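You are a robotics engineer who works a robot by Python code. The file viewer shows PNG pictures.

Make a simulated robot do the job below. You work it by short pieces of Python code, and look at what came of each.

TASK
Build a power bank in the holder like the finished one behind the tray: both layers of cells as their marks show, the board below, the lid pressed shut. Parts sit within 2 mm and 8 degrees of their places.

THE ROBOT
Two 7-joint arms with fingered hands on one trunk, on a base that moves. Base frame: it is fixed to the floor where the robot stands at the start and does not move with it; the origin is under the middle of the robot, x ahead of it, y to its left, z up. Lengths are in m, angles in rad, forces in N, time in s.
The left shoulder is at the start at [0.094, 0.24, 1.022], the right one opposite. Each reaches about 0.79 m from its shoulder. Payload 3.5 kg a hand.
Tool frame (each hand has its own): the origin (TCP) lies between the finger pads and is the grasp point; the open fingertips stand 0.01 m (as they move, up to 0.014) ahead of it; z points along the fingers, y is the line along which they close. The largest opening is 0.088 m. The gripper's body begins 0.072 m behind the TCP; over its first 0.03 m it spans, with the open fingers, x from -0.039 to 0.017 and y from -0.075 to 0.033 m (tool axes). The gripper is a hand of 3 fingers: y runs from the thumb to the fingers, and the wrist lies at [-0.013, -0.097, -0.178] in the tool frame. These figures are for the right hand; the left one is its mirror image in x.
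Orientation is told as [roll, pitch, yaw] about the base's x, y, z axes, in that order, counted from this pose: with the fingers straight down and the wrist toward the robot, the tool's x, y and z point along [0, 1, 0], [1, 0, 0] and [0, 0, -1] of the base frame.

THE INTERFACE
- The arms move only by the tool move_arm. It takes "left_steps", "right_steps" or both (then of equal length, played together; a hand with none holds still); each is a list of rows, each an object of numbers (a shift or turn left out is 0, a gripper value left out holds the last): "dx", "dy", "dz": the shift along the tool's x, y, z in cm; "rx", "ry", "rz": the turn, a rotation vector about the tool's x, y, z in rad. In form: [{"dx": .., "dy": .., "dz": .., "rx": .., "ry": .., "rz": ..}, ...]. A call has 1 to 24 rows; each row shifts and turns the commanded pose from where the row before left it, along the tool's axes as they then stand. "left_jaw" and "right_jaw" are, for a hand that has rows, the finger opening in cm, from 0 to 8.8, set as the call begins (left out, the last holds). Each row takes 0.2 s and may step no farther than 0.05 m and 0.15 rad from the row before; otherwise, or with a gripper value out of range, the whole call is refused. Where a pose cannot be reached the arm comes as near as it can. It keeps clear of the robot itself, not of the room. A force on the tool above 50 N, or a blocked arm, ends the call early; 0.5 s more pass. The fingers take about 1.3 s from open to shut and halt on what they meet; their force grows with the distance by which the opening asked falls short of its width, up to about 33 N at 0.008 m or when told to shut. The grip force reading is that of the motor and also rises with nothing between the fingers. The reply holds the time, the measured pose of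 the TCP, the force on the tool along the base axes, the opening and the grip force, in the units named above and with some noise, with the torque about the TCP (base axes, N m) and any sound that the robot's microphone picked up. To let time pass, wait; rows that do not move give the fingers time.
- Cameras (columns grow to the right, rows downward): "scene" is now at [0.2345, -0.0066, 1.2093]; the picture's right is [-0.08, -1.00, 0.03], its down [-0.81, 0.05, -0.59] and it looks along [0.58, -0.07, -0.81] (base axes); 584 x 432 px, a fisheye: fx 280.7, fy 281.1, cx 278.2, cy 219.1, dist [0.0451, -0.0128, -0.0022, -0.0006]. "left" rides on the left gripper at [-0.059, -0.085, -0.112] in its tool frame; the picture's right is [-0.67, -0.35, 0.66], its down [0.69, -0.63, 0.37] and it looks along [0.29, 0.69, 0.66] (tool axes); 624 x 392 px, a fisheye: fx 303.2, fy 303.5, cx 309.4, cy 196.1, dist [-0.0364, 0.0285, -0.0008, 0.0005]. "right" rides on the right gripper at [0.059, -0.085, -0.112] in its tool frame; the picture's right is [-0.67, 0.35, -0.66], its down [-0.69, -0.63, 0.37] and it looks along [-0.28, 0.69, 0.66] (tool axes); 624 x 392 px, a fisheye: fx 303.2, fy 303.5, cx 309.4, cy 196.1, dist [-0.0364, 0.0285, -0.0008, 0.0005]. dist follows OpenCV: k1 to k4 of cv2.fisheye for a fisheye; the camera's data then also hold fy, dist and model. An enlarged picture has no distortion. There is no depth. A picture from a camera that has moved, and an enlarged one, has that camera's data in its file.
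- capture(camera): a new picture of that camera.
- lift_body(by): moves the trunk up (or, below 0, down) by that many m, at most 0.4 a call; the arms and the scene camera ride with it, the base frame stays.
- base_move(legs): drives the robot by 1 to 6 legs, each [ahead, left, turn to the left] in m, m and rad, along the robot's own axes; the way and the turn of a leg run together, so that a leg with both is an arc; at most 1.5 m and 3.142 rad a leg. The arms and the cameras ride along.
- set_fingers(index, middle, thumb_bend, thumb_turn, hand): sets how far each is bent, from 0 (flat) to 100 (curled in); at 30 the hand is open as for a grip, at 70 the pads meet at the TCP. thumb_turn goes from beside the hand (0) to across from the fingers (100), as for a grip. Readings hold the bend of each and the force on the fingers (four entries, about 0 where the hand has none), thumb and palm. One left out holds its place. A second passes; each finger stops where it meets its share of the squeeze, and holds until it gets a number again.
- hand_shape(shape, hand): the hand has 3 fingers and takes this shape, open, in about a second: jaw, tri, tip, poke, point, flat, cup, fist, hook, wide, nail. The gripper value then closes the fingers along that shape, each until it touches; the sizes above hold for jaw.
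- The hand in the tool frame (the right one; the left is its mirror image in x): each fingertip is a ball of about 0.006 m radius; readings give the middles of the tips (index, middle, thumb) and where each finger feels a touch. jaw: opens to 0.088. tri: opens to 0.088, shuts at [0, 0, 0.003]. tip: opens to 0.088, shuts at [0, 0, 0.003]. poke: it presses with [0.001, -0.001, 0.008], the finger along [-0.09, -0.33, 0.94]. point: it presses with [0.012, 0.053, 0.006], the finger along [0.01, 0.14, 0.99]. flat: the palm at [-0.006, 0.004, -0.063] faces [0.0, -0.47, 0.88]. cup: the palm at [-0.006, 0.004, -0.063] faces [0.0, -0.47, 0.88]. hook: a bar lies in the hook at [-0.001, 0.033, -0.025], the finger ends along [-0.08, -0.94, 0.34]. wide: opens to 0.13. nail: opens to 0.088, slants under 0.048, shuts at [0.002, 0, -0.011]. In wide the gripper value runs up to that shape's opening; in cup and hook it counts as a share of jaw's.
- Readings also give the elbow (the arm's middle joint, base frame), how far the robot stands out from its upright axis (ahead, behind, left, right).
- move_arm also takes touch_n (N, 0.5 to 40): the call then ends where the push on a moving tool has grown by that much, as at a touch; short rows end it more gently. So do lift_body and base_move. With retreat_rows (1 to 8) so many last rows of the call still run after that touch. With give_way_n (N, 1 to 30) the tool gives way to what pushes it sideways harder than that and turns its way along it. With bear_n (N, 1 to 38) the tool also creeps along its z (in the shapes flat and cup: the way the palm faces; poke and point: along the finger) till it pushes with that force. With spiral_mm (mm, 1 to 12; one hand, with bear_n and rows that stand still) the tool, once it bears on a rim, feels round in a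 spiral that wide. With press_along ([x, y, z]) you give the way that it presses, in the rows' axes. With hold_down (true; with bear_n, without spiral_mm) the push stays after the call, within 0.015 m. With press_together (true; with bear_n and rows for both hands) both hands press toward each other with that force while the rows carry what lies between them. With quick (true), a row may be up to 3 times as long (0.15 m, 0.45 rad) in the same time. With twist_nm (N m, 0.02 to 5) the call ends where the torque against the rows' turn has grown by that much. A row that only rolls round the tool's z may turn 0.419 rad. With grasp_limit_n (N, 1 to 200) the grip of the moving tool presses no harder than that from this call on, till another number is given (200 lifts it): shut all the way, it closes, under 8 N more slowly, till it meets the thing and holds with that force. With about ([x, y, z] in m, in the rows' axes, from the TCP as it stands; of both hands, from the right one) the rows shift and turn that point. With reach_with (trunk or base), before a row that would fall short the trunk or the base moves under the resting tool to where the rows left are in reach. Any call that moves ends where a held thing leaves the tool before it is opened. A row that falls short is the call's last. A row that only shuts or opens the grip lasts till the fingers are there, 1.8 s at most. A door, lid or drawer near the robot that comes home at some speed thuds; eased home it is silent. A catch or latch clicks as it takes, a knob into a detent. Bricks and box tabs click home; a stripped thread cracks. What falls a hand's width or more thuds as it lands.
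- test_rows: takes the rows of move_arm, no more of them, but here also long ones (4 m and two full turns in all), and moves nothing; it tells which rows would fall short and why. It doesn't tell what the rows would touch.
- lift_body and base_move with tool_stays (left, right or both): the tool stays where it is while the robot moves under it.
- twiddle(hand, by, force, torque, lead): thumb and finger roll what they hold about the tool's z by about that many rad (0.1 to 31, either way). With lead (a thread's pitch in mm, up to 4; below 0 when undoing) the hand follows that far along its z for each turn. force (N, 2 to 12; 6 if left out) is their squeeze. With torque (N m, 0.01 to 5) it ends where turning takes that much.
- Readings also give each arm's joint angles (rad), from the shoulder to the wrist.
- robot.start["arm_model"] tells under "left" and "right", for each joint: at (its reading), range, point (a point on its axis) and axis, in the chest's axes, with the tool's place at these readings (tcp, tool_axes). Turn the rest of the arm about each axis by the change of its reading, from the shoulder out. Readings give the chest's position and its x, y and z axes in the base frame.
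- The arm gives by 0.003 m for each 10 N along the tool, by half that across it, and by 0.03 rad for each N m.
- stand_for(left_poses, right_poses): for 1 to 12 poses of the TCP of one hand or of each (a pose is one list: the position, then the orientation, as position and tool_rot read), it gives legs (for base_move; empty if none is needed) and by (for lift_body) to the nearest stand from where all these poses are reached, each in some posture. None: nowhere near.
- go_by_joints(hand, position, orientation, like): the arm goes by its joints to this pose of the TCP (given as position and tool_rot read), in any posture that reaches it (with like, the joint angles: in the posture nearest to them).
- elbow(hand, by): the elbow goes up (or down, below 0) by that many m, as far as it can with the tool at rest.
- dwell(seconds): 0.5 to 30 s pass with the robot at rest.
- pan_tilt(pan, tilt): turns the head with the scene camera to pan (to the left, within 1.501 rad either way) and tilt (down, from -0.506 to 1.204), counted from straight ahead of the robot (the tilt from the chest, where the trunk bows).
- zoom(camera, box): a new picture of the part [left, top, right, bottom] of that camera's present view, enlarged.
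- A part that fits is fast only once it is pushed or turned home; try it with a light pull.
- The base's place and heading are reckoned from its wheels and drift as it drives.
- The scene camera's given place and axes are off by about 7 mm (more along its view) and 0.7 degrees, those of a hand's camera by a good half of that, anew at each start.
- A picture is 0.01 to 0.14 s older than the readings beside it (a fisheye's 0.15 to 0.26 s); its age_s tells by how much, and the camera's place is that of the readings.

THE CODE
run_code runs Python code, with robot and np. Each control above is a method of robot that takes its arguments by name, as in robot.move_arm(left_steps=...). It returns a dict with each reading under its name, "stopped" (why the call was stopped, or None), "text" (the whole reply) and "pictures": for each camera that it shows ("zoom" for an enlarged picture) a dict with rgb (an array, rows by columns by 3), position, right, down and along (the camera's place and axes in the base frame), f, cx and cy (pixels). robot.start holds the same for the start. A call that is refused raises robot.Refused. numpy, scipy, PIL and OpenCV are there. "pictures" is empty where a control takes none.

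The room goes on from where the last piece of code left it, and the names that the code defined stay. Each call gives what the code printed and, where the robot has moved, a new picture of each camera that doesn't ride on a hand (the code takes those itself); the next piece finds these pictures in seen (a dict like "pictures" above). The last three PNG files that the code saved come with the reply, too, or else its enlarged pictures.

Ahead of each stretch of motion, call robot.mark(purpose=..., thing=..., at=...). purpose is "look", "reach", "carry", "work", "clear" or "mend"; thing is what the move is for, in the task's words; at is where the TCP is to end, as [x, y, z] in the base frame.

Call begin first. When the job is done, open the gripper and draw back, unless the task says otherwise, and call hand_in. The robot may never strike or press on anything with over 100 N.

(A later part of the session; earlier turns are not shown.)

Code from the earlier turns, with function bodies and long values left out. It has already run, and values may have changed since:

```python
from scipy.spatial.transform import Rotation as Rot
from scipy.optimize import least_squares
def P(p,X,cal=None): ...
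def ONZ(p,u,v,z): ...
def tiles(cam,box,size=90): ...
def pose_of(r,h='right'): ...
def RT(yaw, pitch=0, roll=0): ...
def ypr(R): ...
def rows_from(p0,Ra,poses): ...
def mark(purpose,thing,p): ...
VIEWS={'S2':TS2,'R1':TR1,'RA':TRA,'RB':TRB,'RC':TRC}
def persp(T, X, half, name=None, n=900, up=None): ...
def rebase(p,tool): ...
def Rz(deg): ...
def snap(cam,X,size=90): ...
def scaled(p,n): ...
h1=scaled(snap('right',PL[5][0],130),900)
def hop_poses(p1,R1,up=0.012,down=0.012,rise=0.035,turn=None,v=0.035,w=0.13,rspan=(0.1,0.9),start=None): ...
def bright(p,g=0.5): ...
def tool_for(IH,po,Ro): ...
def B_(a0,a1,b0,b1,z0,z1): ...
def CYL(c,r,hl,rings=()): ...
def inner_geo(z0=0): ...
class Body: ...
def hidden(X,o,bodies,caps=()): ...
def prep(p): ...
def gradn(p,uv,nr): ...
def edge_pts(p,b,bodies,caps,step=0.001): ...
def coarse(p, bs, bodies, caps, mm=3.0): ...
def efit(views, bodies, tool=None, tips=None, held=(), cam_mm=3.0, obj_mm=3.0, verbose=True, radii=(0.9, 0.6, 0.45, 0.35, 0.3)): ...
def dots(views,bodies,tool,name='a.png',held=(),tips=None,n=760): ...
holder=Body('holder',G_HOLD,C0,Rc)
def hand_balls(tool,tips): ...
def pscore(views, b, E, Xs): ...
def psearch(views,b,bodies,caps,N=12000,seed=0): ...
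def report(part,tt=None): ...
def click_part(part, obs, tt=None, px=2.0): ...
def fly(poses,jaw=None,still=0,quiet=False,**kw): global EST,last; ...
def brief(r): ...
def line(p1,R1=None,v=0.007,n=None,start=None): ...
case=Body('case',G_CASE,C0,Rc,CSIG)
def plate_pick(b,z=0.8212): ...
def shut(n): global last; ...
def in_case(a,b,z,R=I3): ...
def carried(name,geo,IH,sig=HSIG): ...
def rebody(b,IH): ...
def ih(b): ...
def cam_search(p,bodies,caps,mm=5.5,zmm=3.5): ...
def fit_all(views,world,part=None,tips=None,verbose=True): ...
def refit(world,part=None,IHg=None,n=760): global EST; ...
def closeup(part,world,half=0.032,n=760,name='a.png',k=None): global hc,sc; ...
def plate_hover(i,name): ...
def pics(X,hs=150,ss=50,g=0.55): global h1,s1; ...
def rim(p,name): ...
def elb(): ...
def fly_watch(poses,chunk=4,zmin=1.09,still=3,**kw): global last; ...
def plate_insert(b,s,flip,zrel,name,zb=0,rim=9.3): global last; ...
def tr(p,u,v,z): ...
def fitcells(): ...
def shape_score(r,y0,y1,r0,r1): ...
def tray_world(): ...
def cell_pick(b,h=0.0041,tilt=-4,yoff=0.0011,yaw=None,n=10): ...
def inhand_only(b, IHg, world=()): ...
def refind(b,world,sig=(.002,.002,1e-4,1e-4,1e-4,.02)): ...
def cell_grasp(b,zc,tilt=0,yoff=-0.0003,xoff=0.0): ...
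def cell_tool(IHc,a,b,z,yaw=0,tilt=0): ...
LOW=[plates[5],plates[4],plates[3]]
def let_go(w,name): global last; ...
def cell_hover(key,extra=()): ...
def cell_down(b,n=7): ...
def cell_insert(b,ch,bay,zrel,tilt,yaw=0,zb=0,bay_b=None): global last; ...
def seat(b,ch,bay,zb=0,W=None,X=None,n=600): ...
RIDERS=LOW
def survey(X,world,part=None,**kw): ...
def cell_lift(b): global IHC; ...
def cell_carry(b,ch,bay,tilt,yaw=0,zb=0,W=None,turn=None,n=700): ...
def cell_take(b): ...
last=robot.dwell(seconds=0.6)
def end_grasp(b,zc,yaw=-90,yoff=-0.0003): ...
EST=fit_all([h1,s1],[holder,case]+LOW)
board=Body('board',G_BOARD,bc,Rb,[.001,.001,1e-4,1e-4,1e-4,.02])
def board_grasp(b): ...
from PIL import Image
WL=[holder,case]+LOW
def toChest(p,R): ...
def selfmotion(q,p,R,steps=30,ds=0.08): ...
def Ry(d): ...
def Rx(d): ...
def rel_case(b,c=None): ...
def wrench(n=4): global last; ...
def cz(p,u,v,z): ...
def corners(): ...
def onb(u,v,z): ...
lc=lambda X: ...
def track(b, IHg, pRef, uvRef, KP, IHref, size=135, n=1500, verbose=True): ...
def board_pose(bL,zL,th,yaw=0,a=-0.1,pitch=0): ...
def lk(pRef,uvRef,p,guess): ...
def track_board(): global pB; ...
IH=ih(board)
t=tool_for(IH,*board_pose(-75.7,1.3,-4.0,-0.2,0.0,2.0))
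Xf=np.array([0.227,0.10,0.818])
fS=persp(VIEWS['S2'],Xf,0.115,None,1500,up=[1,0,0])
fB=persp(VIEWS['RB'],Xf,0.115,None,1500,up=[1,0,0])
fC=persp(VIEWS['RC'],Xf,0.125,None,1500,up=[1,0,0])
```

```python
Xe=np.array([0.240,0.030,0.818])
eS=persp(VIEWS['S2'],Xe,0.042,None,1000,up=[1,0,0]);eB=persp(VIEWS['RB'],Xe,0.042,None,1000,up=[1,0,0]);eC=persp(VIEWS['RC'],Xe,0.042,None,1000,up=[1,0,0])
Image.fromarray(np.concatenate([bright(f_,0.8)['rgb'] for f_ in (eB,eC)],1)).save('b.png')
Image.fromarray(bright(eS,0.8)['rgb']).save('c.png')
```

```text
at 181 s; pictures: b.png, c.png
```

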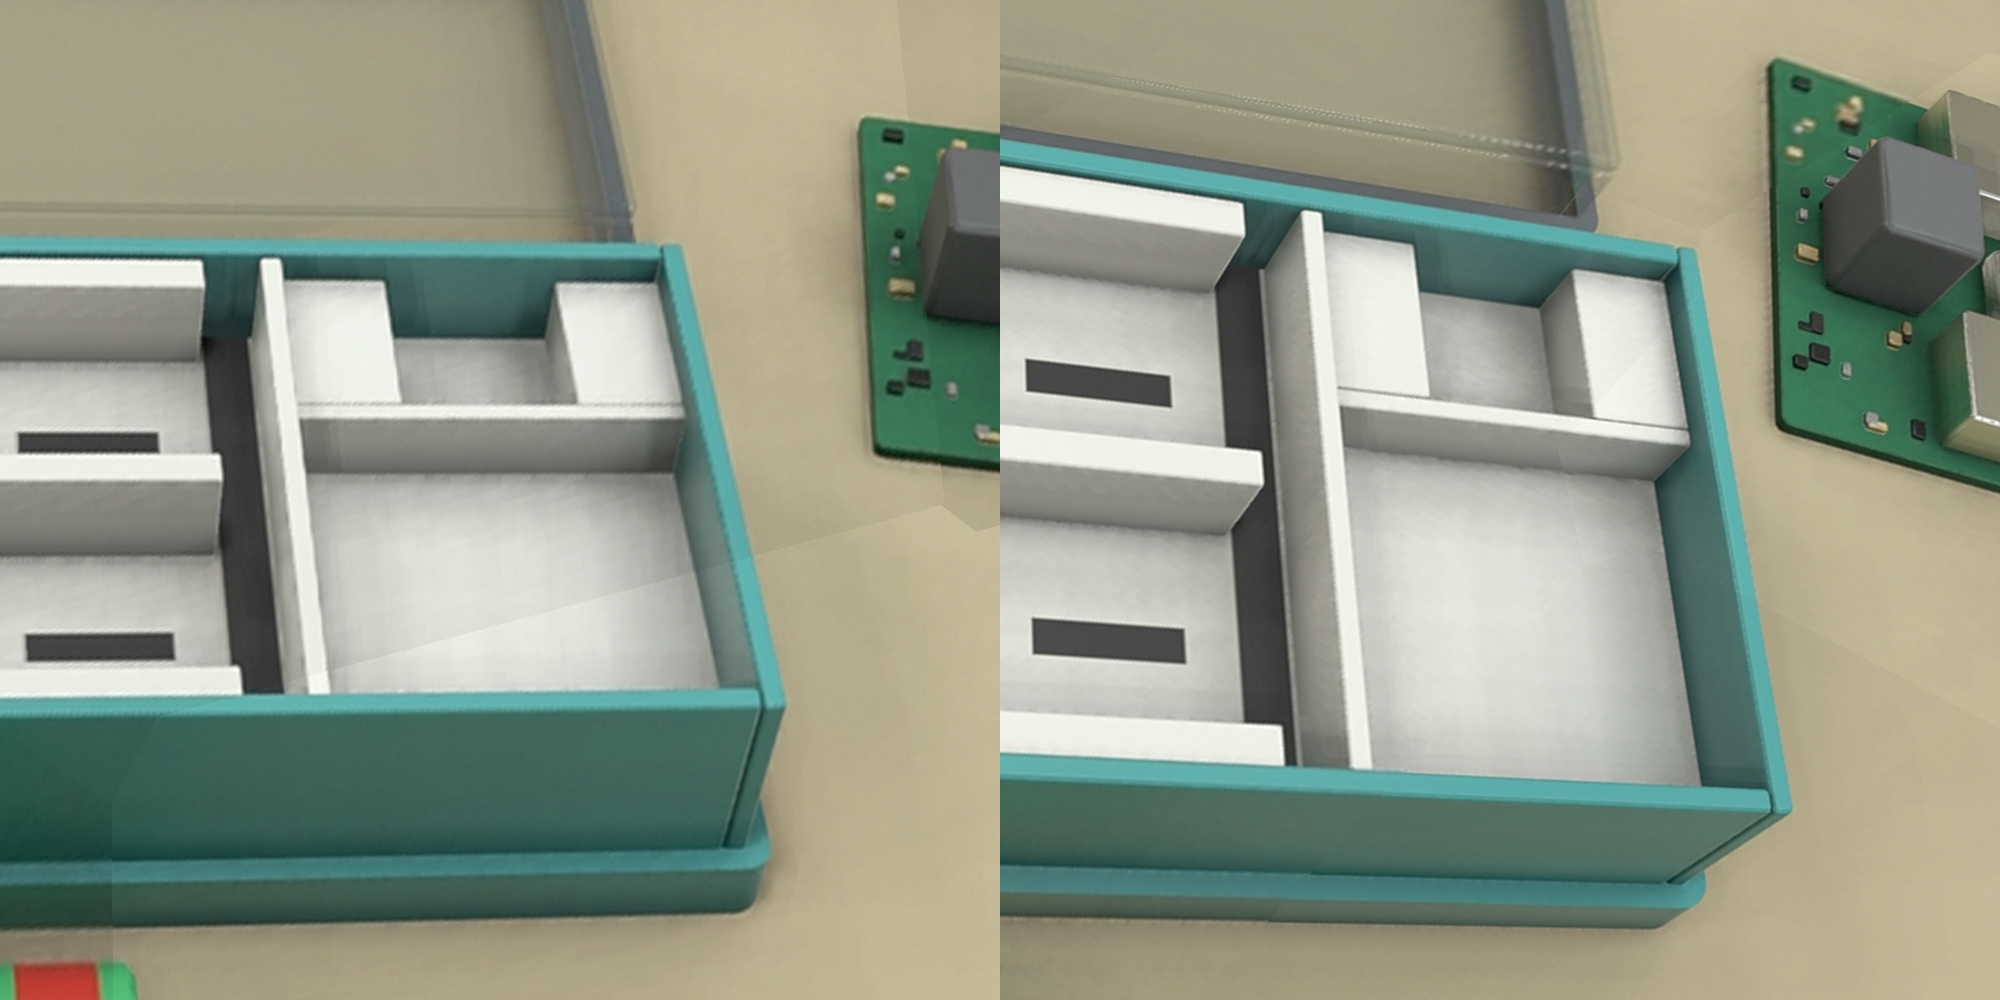

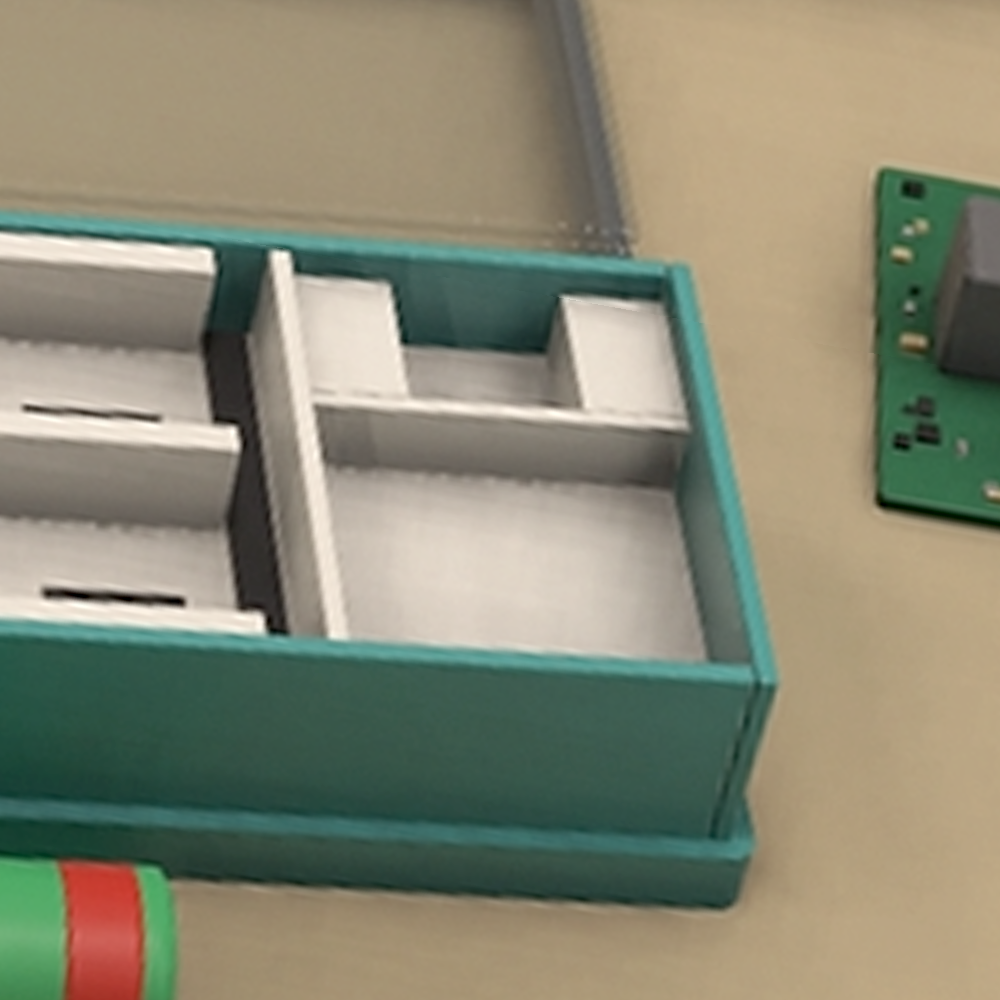

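```python
nm=['u','v','yaw','zf','so','zs','ad','td','hb','bl','br','zt','ao','bo','bL']
x0=np.array([227,118,7,817,2,-9,7.5,1.5,6,-84,-98.7,9.3,26,-109.85,74.65])
def fobs(d):
    zb=802.9-d['zf'];ao,bo,zt,so,zs=d['ao'],d['bo'],d['zt'],d['so'],d['zs'];ad,td,hb,bl,br=d['ad'],d['td'],d['hb'],d['bl'],d['br']
    E=lambda a,z:((a,-100,z),(a,0,z))
    O=[]
    def add(k,b=None,c=None,s=None):
        if b:O.append((eB,k,b))
        if c:O.append((eC,k,(c[0]-1000,c[1])))
        if s:O.append((eS,k,s))
    add((ao,bo,zt),(681,244),(1695,248),(689,266));add((-ao,bo,zt),(787,708),(1792,813),(778,686))
    add(E(-ao,zt),(300,713),(1300,789),(300,654));add(E(ao,zt),(300,239),(1300,187),(300,231))
    add(E(-ao-so,zb),(400,921),(1300,923),(400,891));add(E(-ao-so,zs),(400,877),(1300,892),(400,837));add(E(-ao,zs),(400,859),(1300,873),(400,817))
    add((11.1,-64.4,0),(159,443),(1171,391),(161,417));add((-11.1,-64.4,0),(174,646),(1185,646),(185,603));add((-11.1,-52.4,0),(26,647),(1032,636),(43,592))
    add((ad,-107.88,hb),(684,417),(1690,445),(689,432));add((ad,-107.88,0),(675,474),(1654,481),(677,488));add(((ad+td,-80,hb),(ad+td,-100,hb)),(490,404),(1510,405),(500,404))
    add(((ad,-80,hb),(ad,-100,hb)),(490,418),(1510,423),(500,418));add(((ad,-80,0),(ad,-100,0)),(490,473),(1510,465),(500,477))
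    add((24.1,bl,hb),(383,282),(1414,245),(388,283));add((24.1,br,hb),(555,283),(1574,271),(562,295));add((24.1,br,0),(545,339),(1541,308),(548,352))
    add((ad+td,bl,hb),(401,402),(1429,396),(409,398));add((ad+td,br,hb),(578,403),(1594,418),(584,408))
    add((24.1,-74.73,8.9),(279,259),(1321,212),(289,252));add((1.3,-68.27,8.5),(220,455),(1262,452),(237,427));add((-1.55,-68.27,0),(217,554),(1230,534),(228,526))
    O+=[(fS,(ao,d['bL'],zt),(111,632)),(fS,(-ao,d['bL'],zt),(111,860)),(fS,(-11.1,58.4,0),(227,832)),(fB,(-11.1,-12.13,0),(699,815)),(fB,(-11.1,12.13,0),(542,852)),(fS,(23.6,2.4,8.5),(581,616)),(fS,(23.6,67.9,8.5),(156,641))]
    return O
def fres(x):
    d=dict(zip(nm,x));R=Rz(d['yaw']);p0=np.array([d['u'],d['v'],d['zf']])/1e3;out=[]
    for p,k,uv in fobs(d):
        if np.isscalar(k[0]): out.append(P(p,p0+R@np.array(k)/1e3)-uv)
        else:
            q=P(p,np.array(k)/1e3@R.T+p0);t=q[1]-q[0];t/=np.linalg.norm(t);out.append([t[0]*(uv[1]-q[0][1])-t[1]*(uv[0]-q[0][0]),0])
    return np.concatenate(out)
s=least_squares(fres,x0,loss='soft_l1',f_scale=2);FD=dict(zip(nm,s.x));print({k:round(v,2) for k,v in FD.items()})
print(np.linalg.norm(fres(s.x).reshape(-1,2),axis=1).round(0))
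print('skirt bottom rel floor',802.9-FD['zf']); print(holder.geo, holder.p-case.p)
```

```text
{'u': np.float64(225.04), 'v': np.float64(121.29), 'yaw': np.float64(6.86), 'zf': np.float64(817.6), 'so': np.float64(1.98), 'zs': np.float64(-8.49), 'ad': np.float64(7.58), 'td': np.float64(1.84), 'hb': np.float64(6.48), 'bl': np.float64(-83.93), 'br': np.float64(-99.06), 'zt': np.float64(9.27), 'ao': np.float64(26.22), 'bo': np.float64(-110.07), 'bL': np.float64(74.93)}
[1. 1. 2. 1. 1. 2. 0. 3. 1. 0. 0. 3. 0. 1. 1. 3. 6. 0. 5. 0. 3. 3. 2. 7. 5. 3. 2. 5. 3. 2. 2. 3. 2. 3. 1. 6. 1. 2. 2. 0. 3. 1. 1. 1. 2. 2. 2. 2. 2. 2. 0. 3. 1.
 1. 0. 1. 3. 1. 1. 1. 1. 2. 0. 2. 2. 2. 1. 3. 6. 2. 1. 2. 2. 1. 2. 2.]
skirt bottom rel floor -14.695561616446753
[('box', array([0.0199, 0.0788, 0.0005]), array([0.0133, 0.0033, 0.0025])), ('box', array([0.0299, 0.0613, 0.0005]), array([0.0033, 0.0142, 0.0025])), ('box', array([ 0.0199, -0.1139,  0.0005]), array([0.0133, 0.0033, 0.0025])), ('box', array([ 0.0299, -0.0965,  0.0005]), array([0.0033, 0.014 , 0.0025])), ('box', array([-0.02  ,  0.0788,  0.0005]), array([0.0132, 0.0033, 0.0025])), ('box', array([-0.03  ,  0.0613,  0.0005]), array([0.0033, 0.0142, 0.0025])), ('box', array([-0.02  , -0.1139,  0.0005]), array([0.0132, 0.0033, 0.0025])), ('box', array([-0.03  , -0.0965,  0.0005]), array([0.0033, 0.014 , 0.0025]))] [ 0.0005 -0.0004 -0.    ]
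at 181 s; pictures: none, as the robot has not moved
```

```python
AO=26.1
def frame_geo():
    G=[B_(24.2,AO,-108.0,72.85,-8.5,9.3),B_(-AO,-24.2,-108.0,72.85,-8.5,9.3),B_(-AO,AO,72.85,74.8,-8.5,9.3),B_(-AO,AO,-109.95,-108.0,-8.5,9.3)]
    for g in inner_geo(0): G.append((g[0],g[1]+np.array([0.0001,0,0]),g[2]))
    G+=[B_(7.58,9.42,-108,-74.73,0,6.48),B_(9.42,24.2,-83.93,-74.73,0,6.48),B_(9.42,24.2,-108,-99.06,0,6.48)]
    G+=[B_(-24.2,24.2,-108,72.85,-1.5,0)]
    G+=[B_(-28.15,-AO,-110.8,75.6,-14.7,-8.5),B_(AO,28.15,-110.8,75.6,-14.7,-8.5),B_(-27,27,74.8,76.85,-14.7,-8.5),B_(-27,27,-112,-109.95,-14.7,-8.5)]
    return G
frame=Body('frame',frame_geo(),np.array([FD['u'],FD['v'],FD['zf']])/1e3,Rz(FD['yaw']),None)
def frame_grasp(b,z=3.5,bc=-17.0):
    R=RT(np.degrees(np.arctan2(b.R[1,0],b.R[0,0])));return b.p+b.R@np.array([0,bc,z])/1e3-R@np.array([0,-0.0003,0.0022]),R
tg=frame_grasp(frame);print(tg[0]*1e3)
hov=(tg[0]+np.array([0,0,0.024]),tg[1])
up1=(EST[0]+np.array([0,0.001,0.007]),Ry(1.0)@EST[1]);up2=(EST[0]+np.array([0,0.0015,0.017]),Ry(2.5)@EST[1])
ps=[up1,up2]+hop_poses(*hov,up=0,down=0.008,rise=0.008,start=up2,rspan=(0.25,0.9))
r=robot.test_rows(right_steps=rows_from(*EST,ps));print(len(ps),r['text'][:400])
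print(np.array([p for p,_ in ps]).round(3))
```

```text
[227.3695 104.4492 823.2956]
13 every row is in reach
right fingertips at the last pose, as now bent (base frame): [[0.791, 0.493, 0.848], [0.781, 0.475, 0.891], [0.767, 0.472, 0.849]]
[[-0.008 -0.067  0.833]
 [-0.008 -0.067  0.843]
 [ 0.004 -0.057  0.85 ]
 [ 0.03  -0.038  0.855]
 [ 0.057 -0.019  0.857]
 [ 0.083 -0.     0.859]
 [ 0.11   0.019  0.86 ]
 [ 0.136  0.038  0.86 ]
 [ 0.163  0.058  0.86 ]
 [ 0.189  0.077  0.86 ]
 [ 0.216  0.096  0.858]
 [ 0.227  0.104  0.855]
 [ 0.227  0.104  0.847]]
at 181 s; pictures: scene
```

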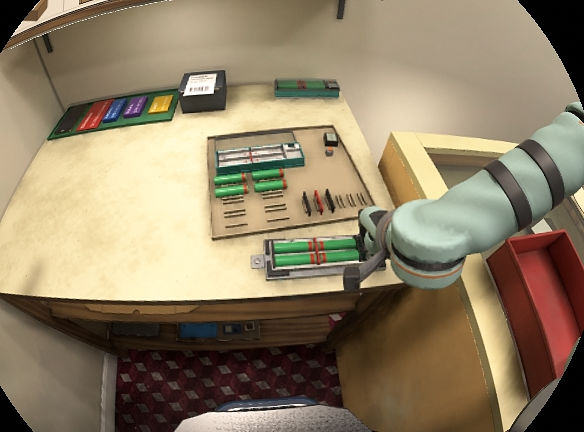

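```python
mark('reach','upper frame',tg[0])
ps=[up1,(EST[0]+np.array([0,0.001,0.014]),Ry(2.0)@EST[1]),(EST[0]+np.array([0.001,0.002,0.022]),Ry(3)@EST[1])]
ps+=hop_poses(*hov,up=0,down=0.008,rise=0.008,start=ps[-1],rspan=(0.25,0.9))
fly(ps)
last=robot.hand_shape(shape='jaw',hand='right');brief(last);print(last['right_fingertips'])
frame.sig=[.0005,.0005,.0001,1e-4,1e-4,.003]
W4=[frame]+tray_world()
survey(frame.p+np.array([0,-0.015,0]),W4,None,hs=330,ss=110,n=1000)
print(frame.p*1e3,np.degrees(np.arctan2(frame.R[1,0],frame.R[0,0])))
```

```text
t 184.4 read [226.2 107.3 850.6] [6.8 0.2 0.2] est [227.4 104.4 847.3] F [-0.6  0.4  0.1] w 0.0207 g 0.2 ff [0.0, 0.0, 0.0, 0.0, 0.0, 0.1] 
   > stops so far: 1
t 185.3 read [226.4 107.4 850.4] [6.8 0.2 0.2] est [227.4 104.4 847.3] F [-0.1  0.3  0. ] w 0.0768 g 0.0 ff [0.0, 0.0, 0.0, 0.1, 0.0, 0.2] 
   > stops so far: 1
[[0.0047, 0.0491, 0.0026], [-0.009, 0.0442, 0.0042], [-0.0005, -0.0489, 0.0016]]
coarse [-0.   4.4  3.8]
tool off [ 0.   0.2 -0.9  3.4  4.1  2.5] true [227.1 109.7 850.7] [7.   0.21 0.22]
   [('right', 'frame', 2356, 2630, 0.12), ('right', 'c3L', 141, 142, 0.18), ('right', 'c4L', 212, 214, 0.18), ('right', 'c3R', 133, 143, 0.27), ('right', 'c4R', 158, 167, 0.23), ('scene', 'frame', 3061, 3132, 0.12), ('scene', 'c3L', 226, 228, 0.14), ('scene', 'c4L', 218, 228, 0.14), ('scene', 'c3R', 251, 258, 0.14), ('scene', 'c4R', 252, 258, 0.14)]
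   frame [235.53  98.95 817.48] rpy [ 0.   -0.    6.26] sd [0.03 0.03 0.05] [0.01 0.01 0.03]
   true-read [0.7 2.3 0.3]
[224.5774 121.4929 817.4788] 7.098227079366492
at 185 s; pictures: scene, a.png
```

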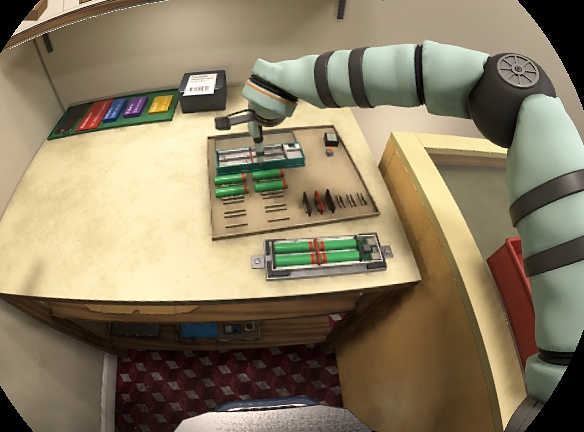

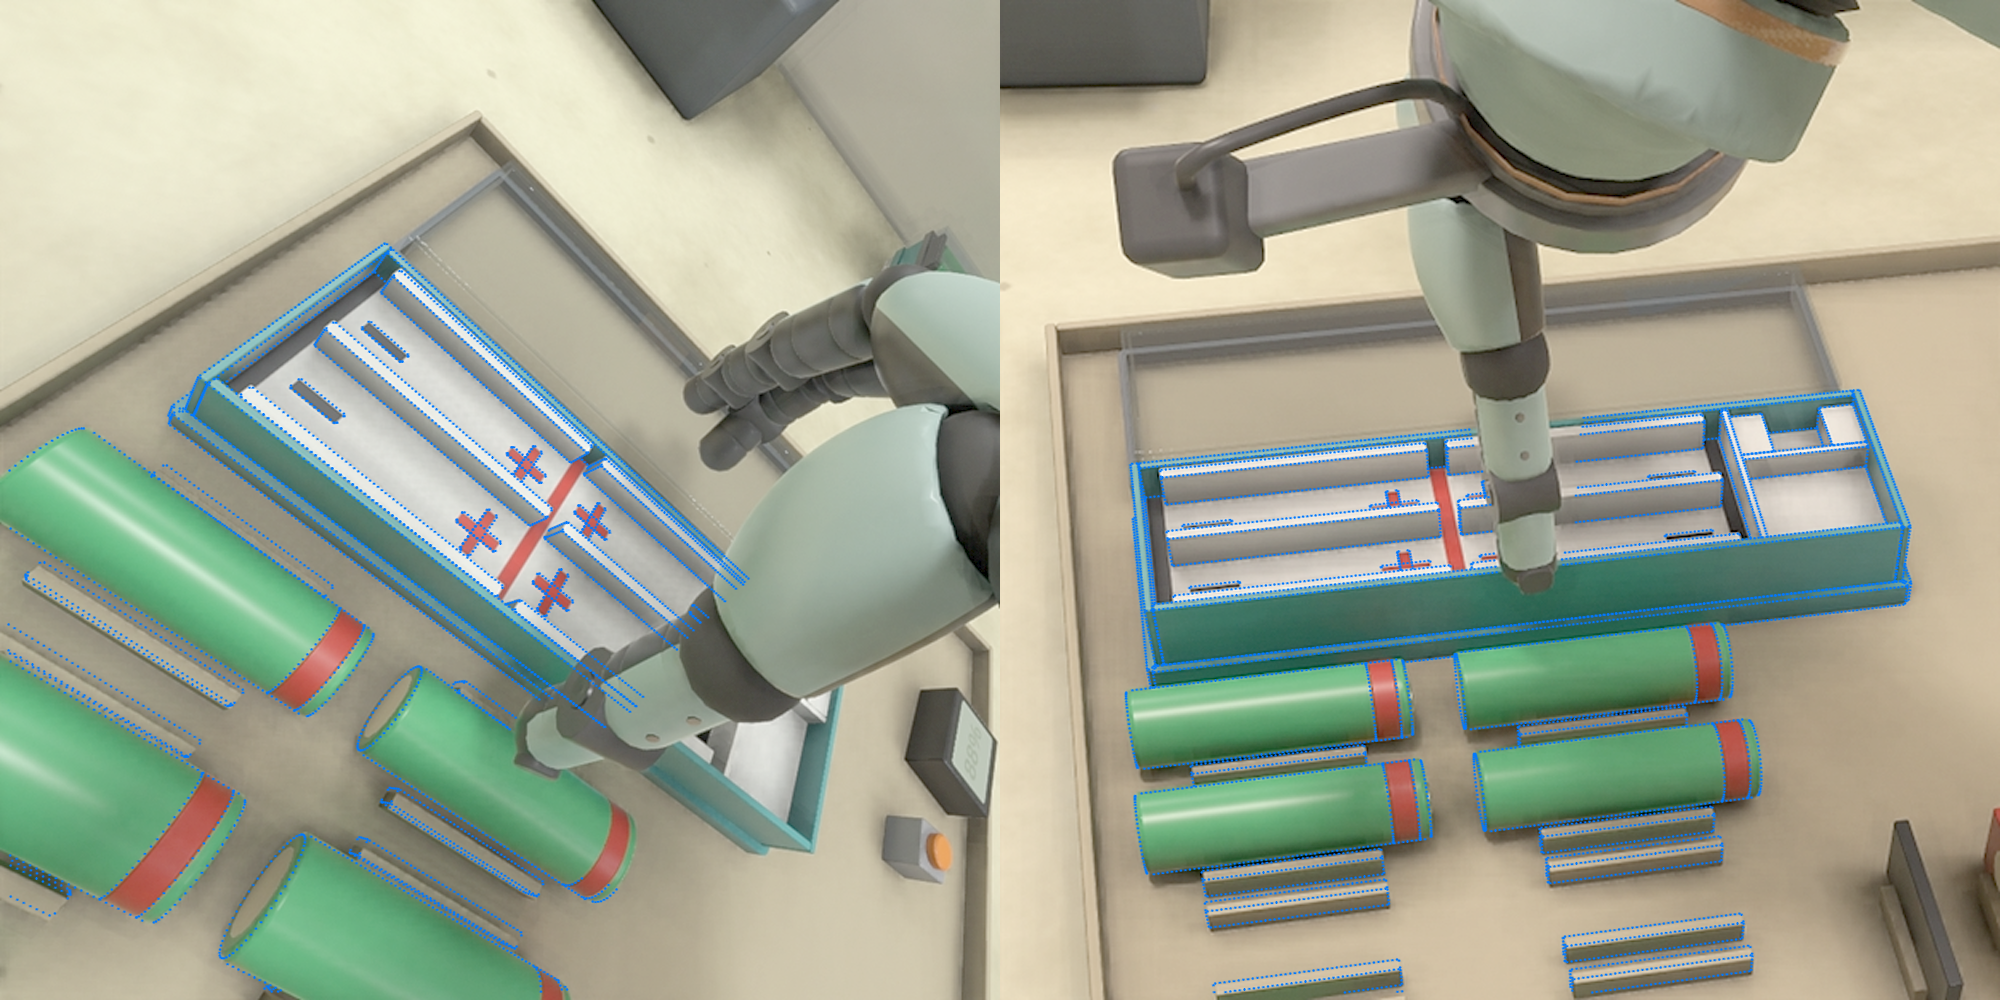

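```python
TD=tiles('right',[150,10,400,260],size=70);print(len(TD))
for p in TD: rebase(p,EST)
VIEWS['RD']=TD
lD=persp(TD,np.array([0.30,0.135,0.81]),0.095,None,1400,up=[1,0,0])
Image.fromarray(bright(lD,0.8)['rgb']).save('b.png')
p=bright(scaled(snap('scene',case.p+np.array([0,-0.017,0.008]),140),1700),0.6)
Image.fromarray(p['rgb'][500:1200]).save('a.png')
```

```text
16
at 190 s; pictures: b.png, a.png
```

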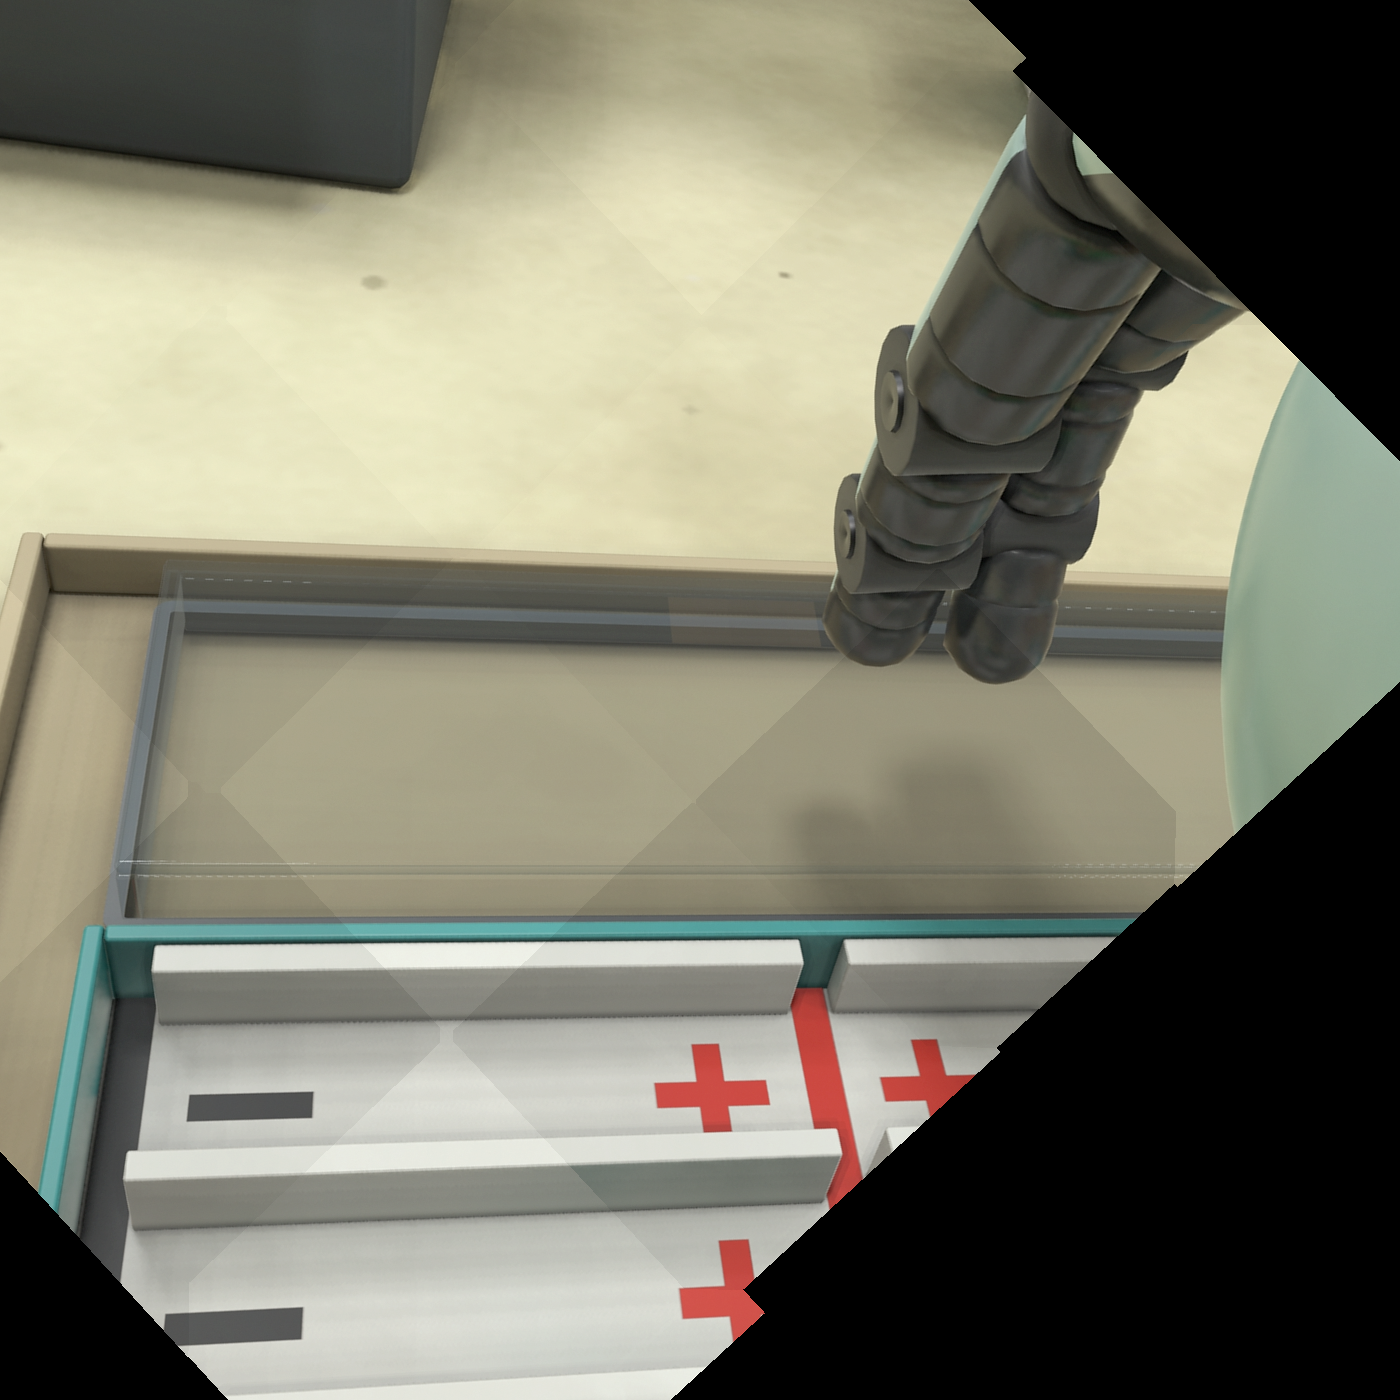

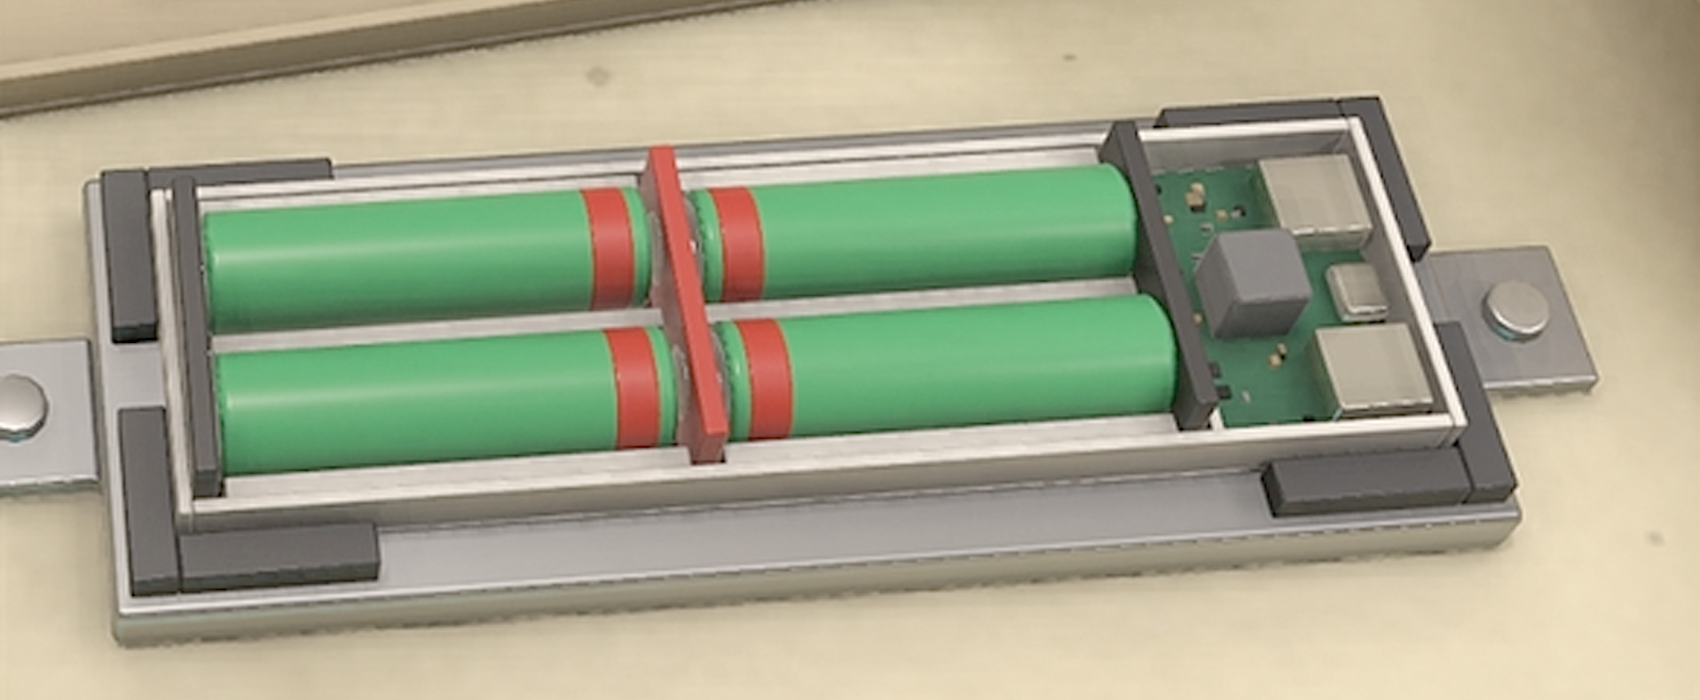

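```python
fz=lambda p,u,v,z:(frame.R.T@(ONZ(p,u,v,z)-frame.p)*1e3).round(1)
for z in(0.816,0.819,0.822): print(z,fz(lD,120,876,z),fz(lD,1150,876,z),fz(lD,165,570,z))
print('rim top',fz(lD,150,916,0.809),fz(lD,1100,914,0.809),fz(lD,165,600,0.809),fz(lD,1150,631,0.809),'inner bottom',fz(lD,183,630,0.8029),fz(lD,1150,657,0.8029))
print(last['right_fingertips'])
```

```text
0.816 [41.1 74.3 -1.5] [ 41.  -47.5  -1.5] [92.7 74.8 -1.5]
0.819 [38.6 73.8  1.5] [ 38.6 -45.6   1.5] [89.2 74.3  1.5]
0.822 [36.2 73.2  4.5] [ 36.1 -43.6   4.5] [85.8 73.7  4.5]
rim top [41.  71.7 -8.5] [ 40.5 -43.1  -8.5] [94.7 75.6 -8.5] [ 94.5 -68.2  -8.5] inner bottom [ 95.4  73.7 -14.6] [ 95.3 -70.7 -14.6]
[[0.0047, 0.0491, 0.0026], [-0.009, 0.0442, 0.0042], [-0.0005, -0.0489, 0.0016]]
at 190 s; pictures: none, as the robot has not moved
```

```python
frame.sig=None
tg=frame_grasp(frame,z=4.5)
mid=(tg[0]+np.array([0,0,0.016]),tg[1])
fly(line(*mid,n=3)+line(*tg,v=0.005,start=mid),jaw=5.8,touch_n=3,still=2);print(last['right_fingertips'])
survey(frame.p+np.array([0,-0.015,0]),W4,None,hs=330,ss=110,n=900)
print((tg[0]-EST[0])*1e3)
```

```text
t 195.0 read [225.9 101.  825.2] [ 7.  -0.2  0.2] est [227.  104.7 824.2] F [ 0.4 -0.1  0. ] w 0.0557 g 0.0 ff [0.1, 0.1, 0.1, 0.0, 0.1, 0.0] 
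   > right_mean force: [0.16, -0.07, 0.15]
   > stops so far: 1
[[0.0057, 0.0356, 0.0032], [-0.0087, 0.0344, 0.0031], [-0.0002, -0.0365, 0.0017]]
coarse [-0.1  0.4 -1.4]
tool off [-0.2 -0.1  0.3 -0.9 -4.5 -1.8] true [226.4 103.3 823.2] [ 6.99 -0.25 -0.08]
   [('right', 'frame', 2263, 2442, 0.14), ('right', 'c3L', 88, 101, 0.16), ('right', 'c4L', 123, 175, 0.16), ('right', 'c3R', 90, 103, 0.19), ('right', 'c4R', 134, 197, 0.24), ('scene', 'frame', 2950, 3037, 0.15), ('scene', 'c3L', 226, 228, 0.21), ('scene', 'c4L', 216, 228, 0.22), ('scene', 'c3R', 248, 258, 0.21), ('scene', 'c4R', 241, 255, 0.22)]
   true-read [ 0.5  2.3 -2. ]
[0.5645 1.3547 1.0093]
at 195 s; pictures: scene, a.png
```

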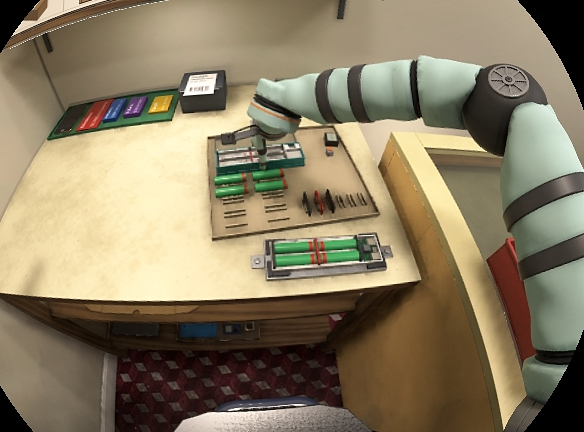

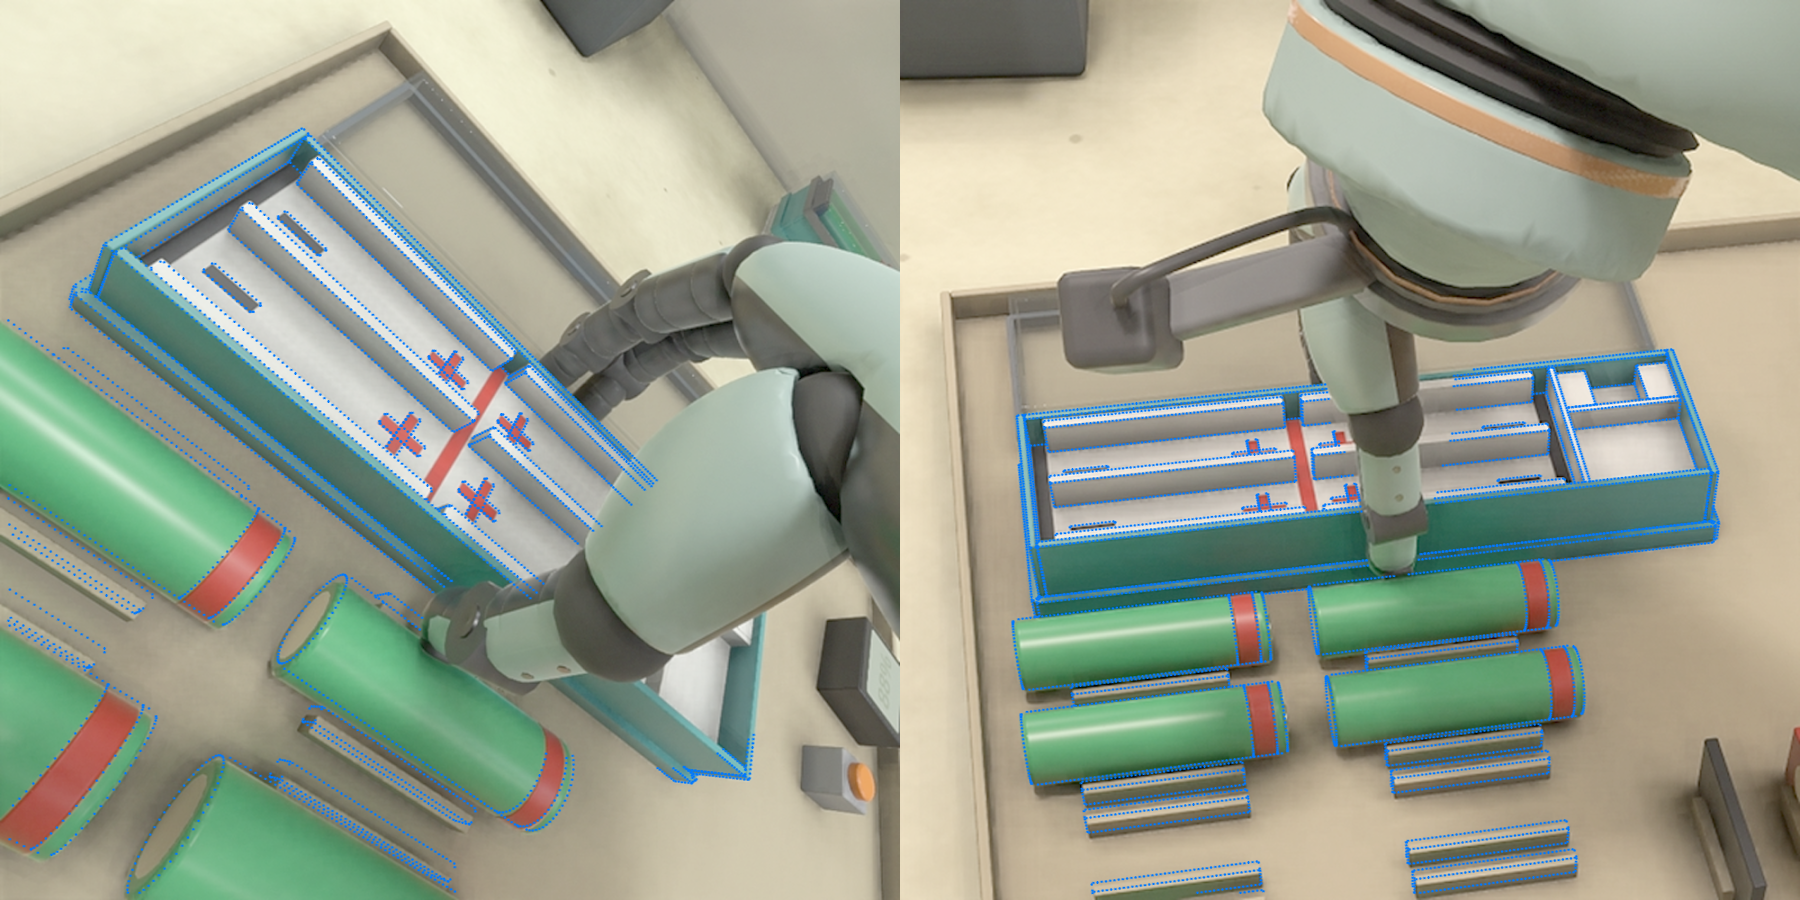

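```python
shut(18)
IH=ih(frame)
mark('carry','upper frame',tool_for(IH,*in_case(-0.1,0,19.8))[0])
fly([(EST[0]+np.array([0,0,z]),EST[1]) for z in(0.003,0.009,0.017,0.023)],still=2)
def survey_h(X,world,b,IHg,hs=330,ss=120,n=900,sig=(.001,.001,.001,.02,.02,.02),obj_mm=2.0):
    global EST
    p0,R0_=case.p.copy(),case.R.copy()
    V=pics(X,hs,ss,0.55);EST=h1['tool'];rebody(b,IHg);tips=last['right_fingertips']
    b.use=False;b.sig=None;tool=EST
    d=cam_search(h1,world+[b],hand_balls(tool,tips));rebase(h1,(tool[0]+d,tool[1]));EST=h1['tool'];rebody(b,IHg);print('coarse',(d*1e3).round(1))
    b.use=True;b.sig=list(sig)
    EST=efit(V,world+[b],tips=tips,held=[b],cam_mm=0.3,obj_mm=obj_mm)
    dR=case.R@R0_.T
    for r_ in RIDERS:
        if r_.sig is None: r_.p,r_.R=case.p+dR@(r_.p-p0),dR@r_.R
    dots(V,world+[b],EST,'a.png',held=[b],n=n);i_=ih(b)
    print('   in hand',(i_[0]*1e3).round(2),'turn vs guess',np.degrees(Rot.from_matrix(i_[1]@IHg[1].T).as_rotvec()).round(2),'true-read',((EST[0]-pose_of(last)[0])*1e3).round(1))
    return i_
print(IH[0]*1e3)
IH=survey_h(EST[0],tray_world(),frame,IH)
print(Rot.from_matrix(frame.R).as_euler('xyz',degrees=True))
```

```text
t 195.9 read [225.7 101.  825.3] [ 7.  -0.2  0.2] est [226.4 103.3 823.2] F [-0.7  0.1 -0.1] w 0.0467 g 17.9 ff [8.1, 3.8, 0.0, 0.1, 12.1, 0.0] 
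   > right_mean force: [0.0, -0.01, -0.16]
   > right_touch: [[0.005, 0.0257, 0.0032], [-0.0089, 0.0259, 0.0036], [0.0012, -0.0267, 0.0021]]
   > stops so far: 1
   tips [[0.0049, 0.0291, 0.0029], [-0.0094, 0.0297, 0.0026], [-0.0003, -0.03, 0.0022]]
t 197.3 read [224.7 101.3 848.2] [ 7.  -0.2  0.2] est [226.4 103.3 846.2] F [-0.3 -0.9  0.3] w 0.0443 g 18.7 ff [11.7, 5.9, 0.1, 0.0, 17.5, 0.0] 
   > right_mean force: [-0.32, -0.24, -0.56]
   > right_touch: [[0.005, 0.0263, 0.0029], [-0.0091, 0.0259, 0.0033], [-0.0004, -0.0255, 0.0024]]
   > stops so far: 1
[18.2837  0.3694  5.6655]
coarse [0.5 1.2 0.9]
tool off [ -0.   -0.4  -1.5 -11.7  -8.4  -3.1] true [226.4 103.8 845.9] [ 6.82 -0.64 -0.81]
   [('right', 'c3L', 55, 57, 0.16), ('right', 'c4L', 142, 149, 0.33), ('right', 'c3R', 108, 121, 0.18), ('right', 'c4R', 232, 258, 0.29), ('right', 'frame', 1588, 2493, 0.25), ('scene', 'c3L', 225, 228, 0.15), ('scene', 'c4L', 219, 228, 0.12), ('scene', 'c3R', 253, 258, 0.16), ('scene', 'c4R', 250, 258, 0.24), ('scene', 'frame', 2729, 3213, 0.25)]
   frame [235.07  99.65 839.51] rpy [-0.73 -0.16  5.99] sd [0.03 0.03 0.05] [0.04 0.07 0.02]
   in hand [18.62 -0.16  6.11] turn vs guess [ 0.24 -0.    0.09] true-read [ 1.6  2.5 -2.3]
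[-0.727  -0.1583  6.8305]
at 197 s; pictures: scene, a.png
```

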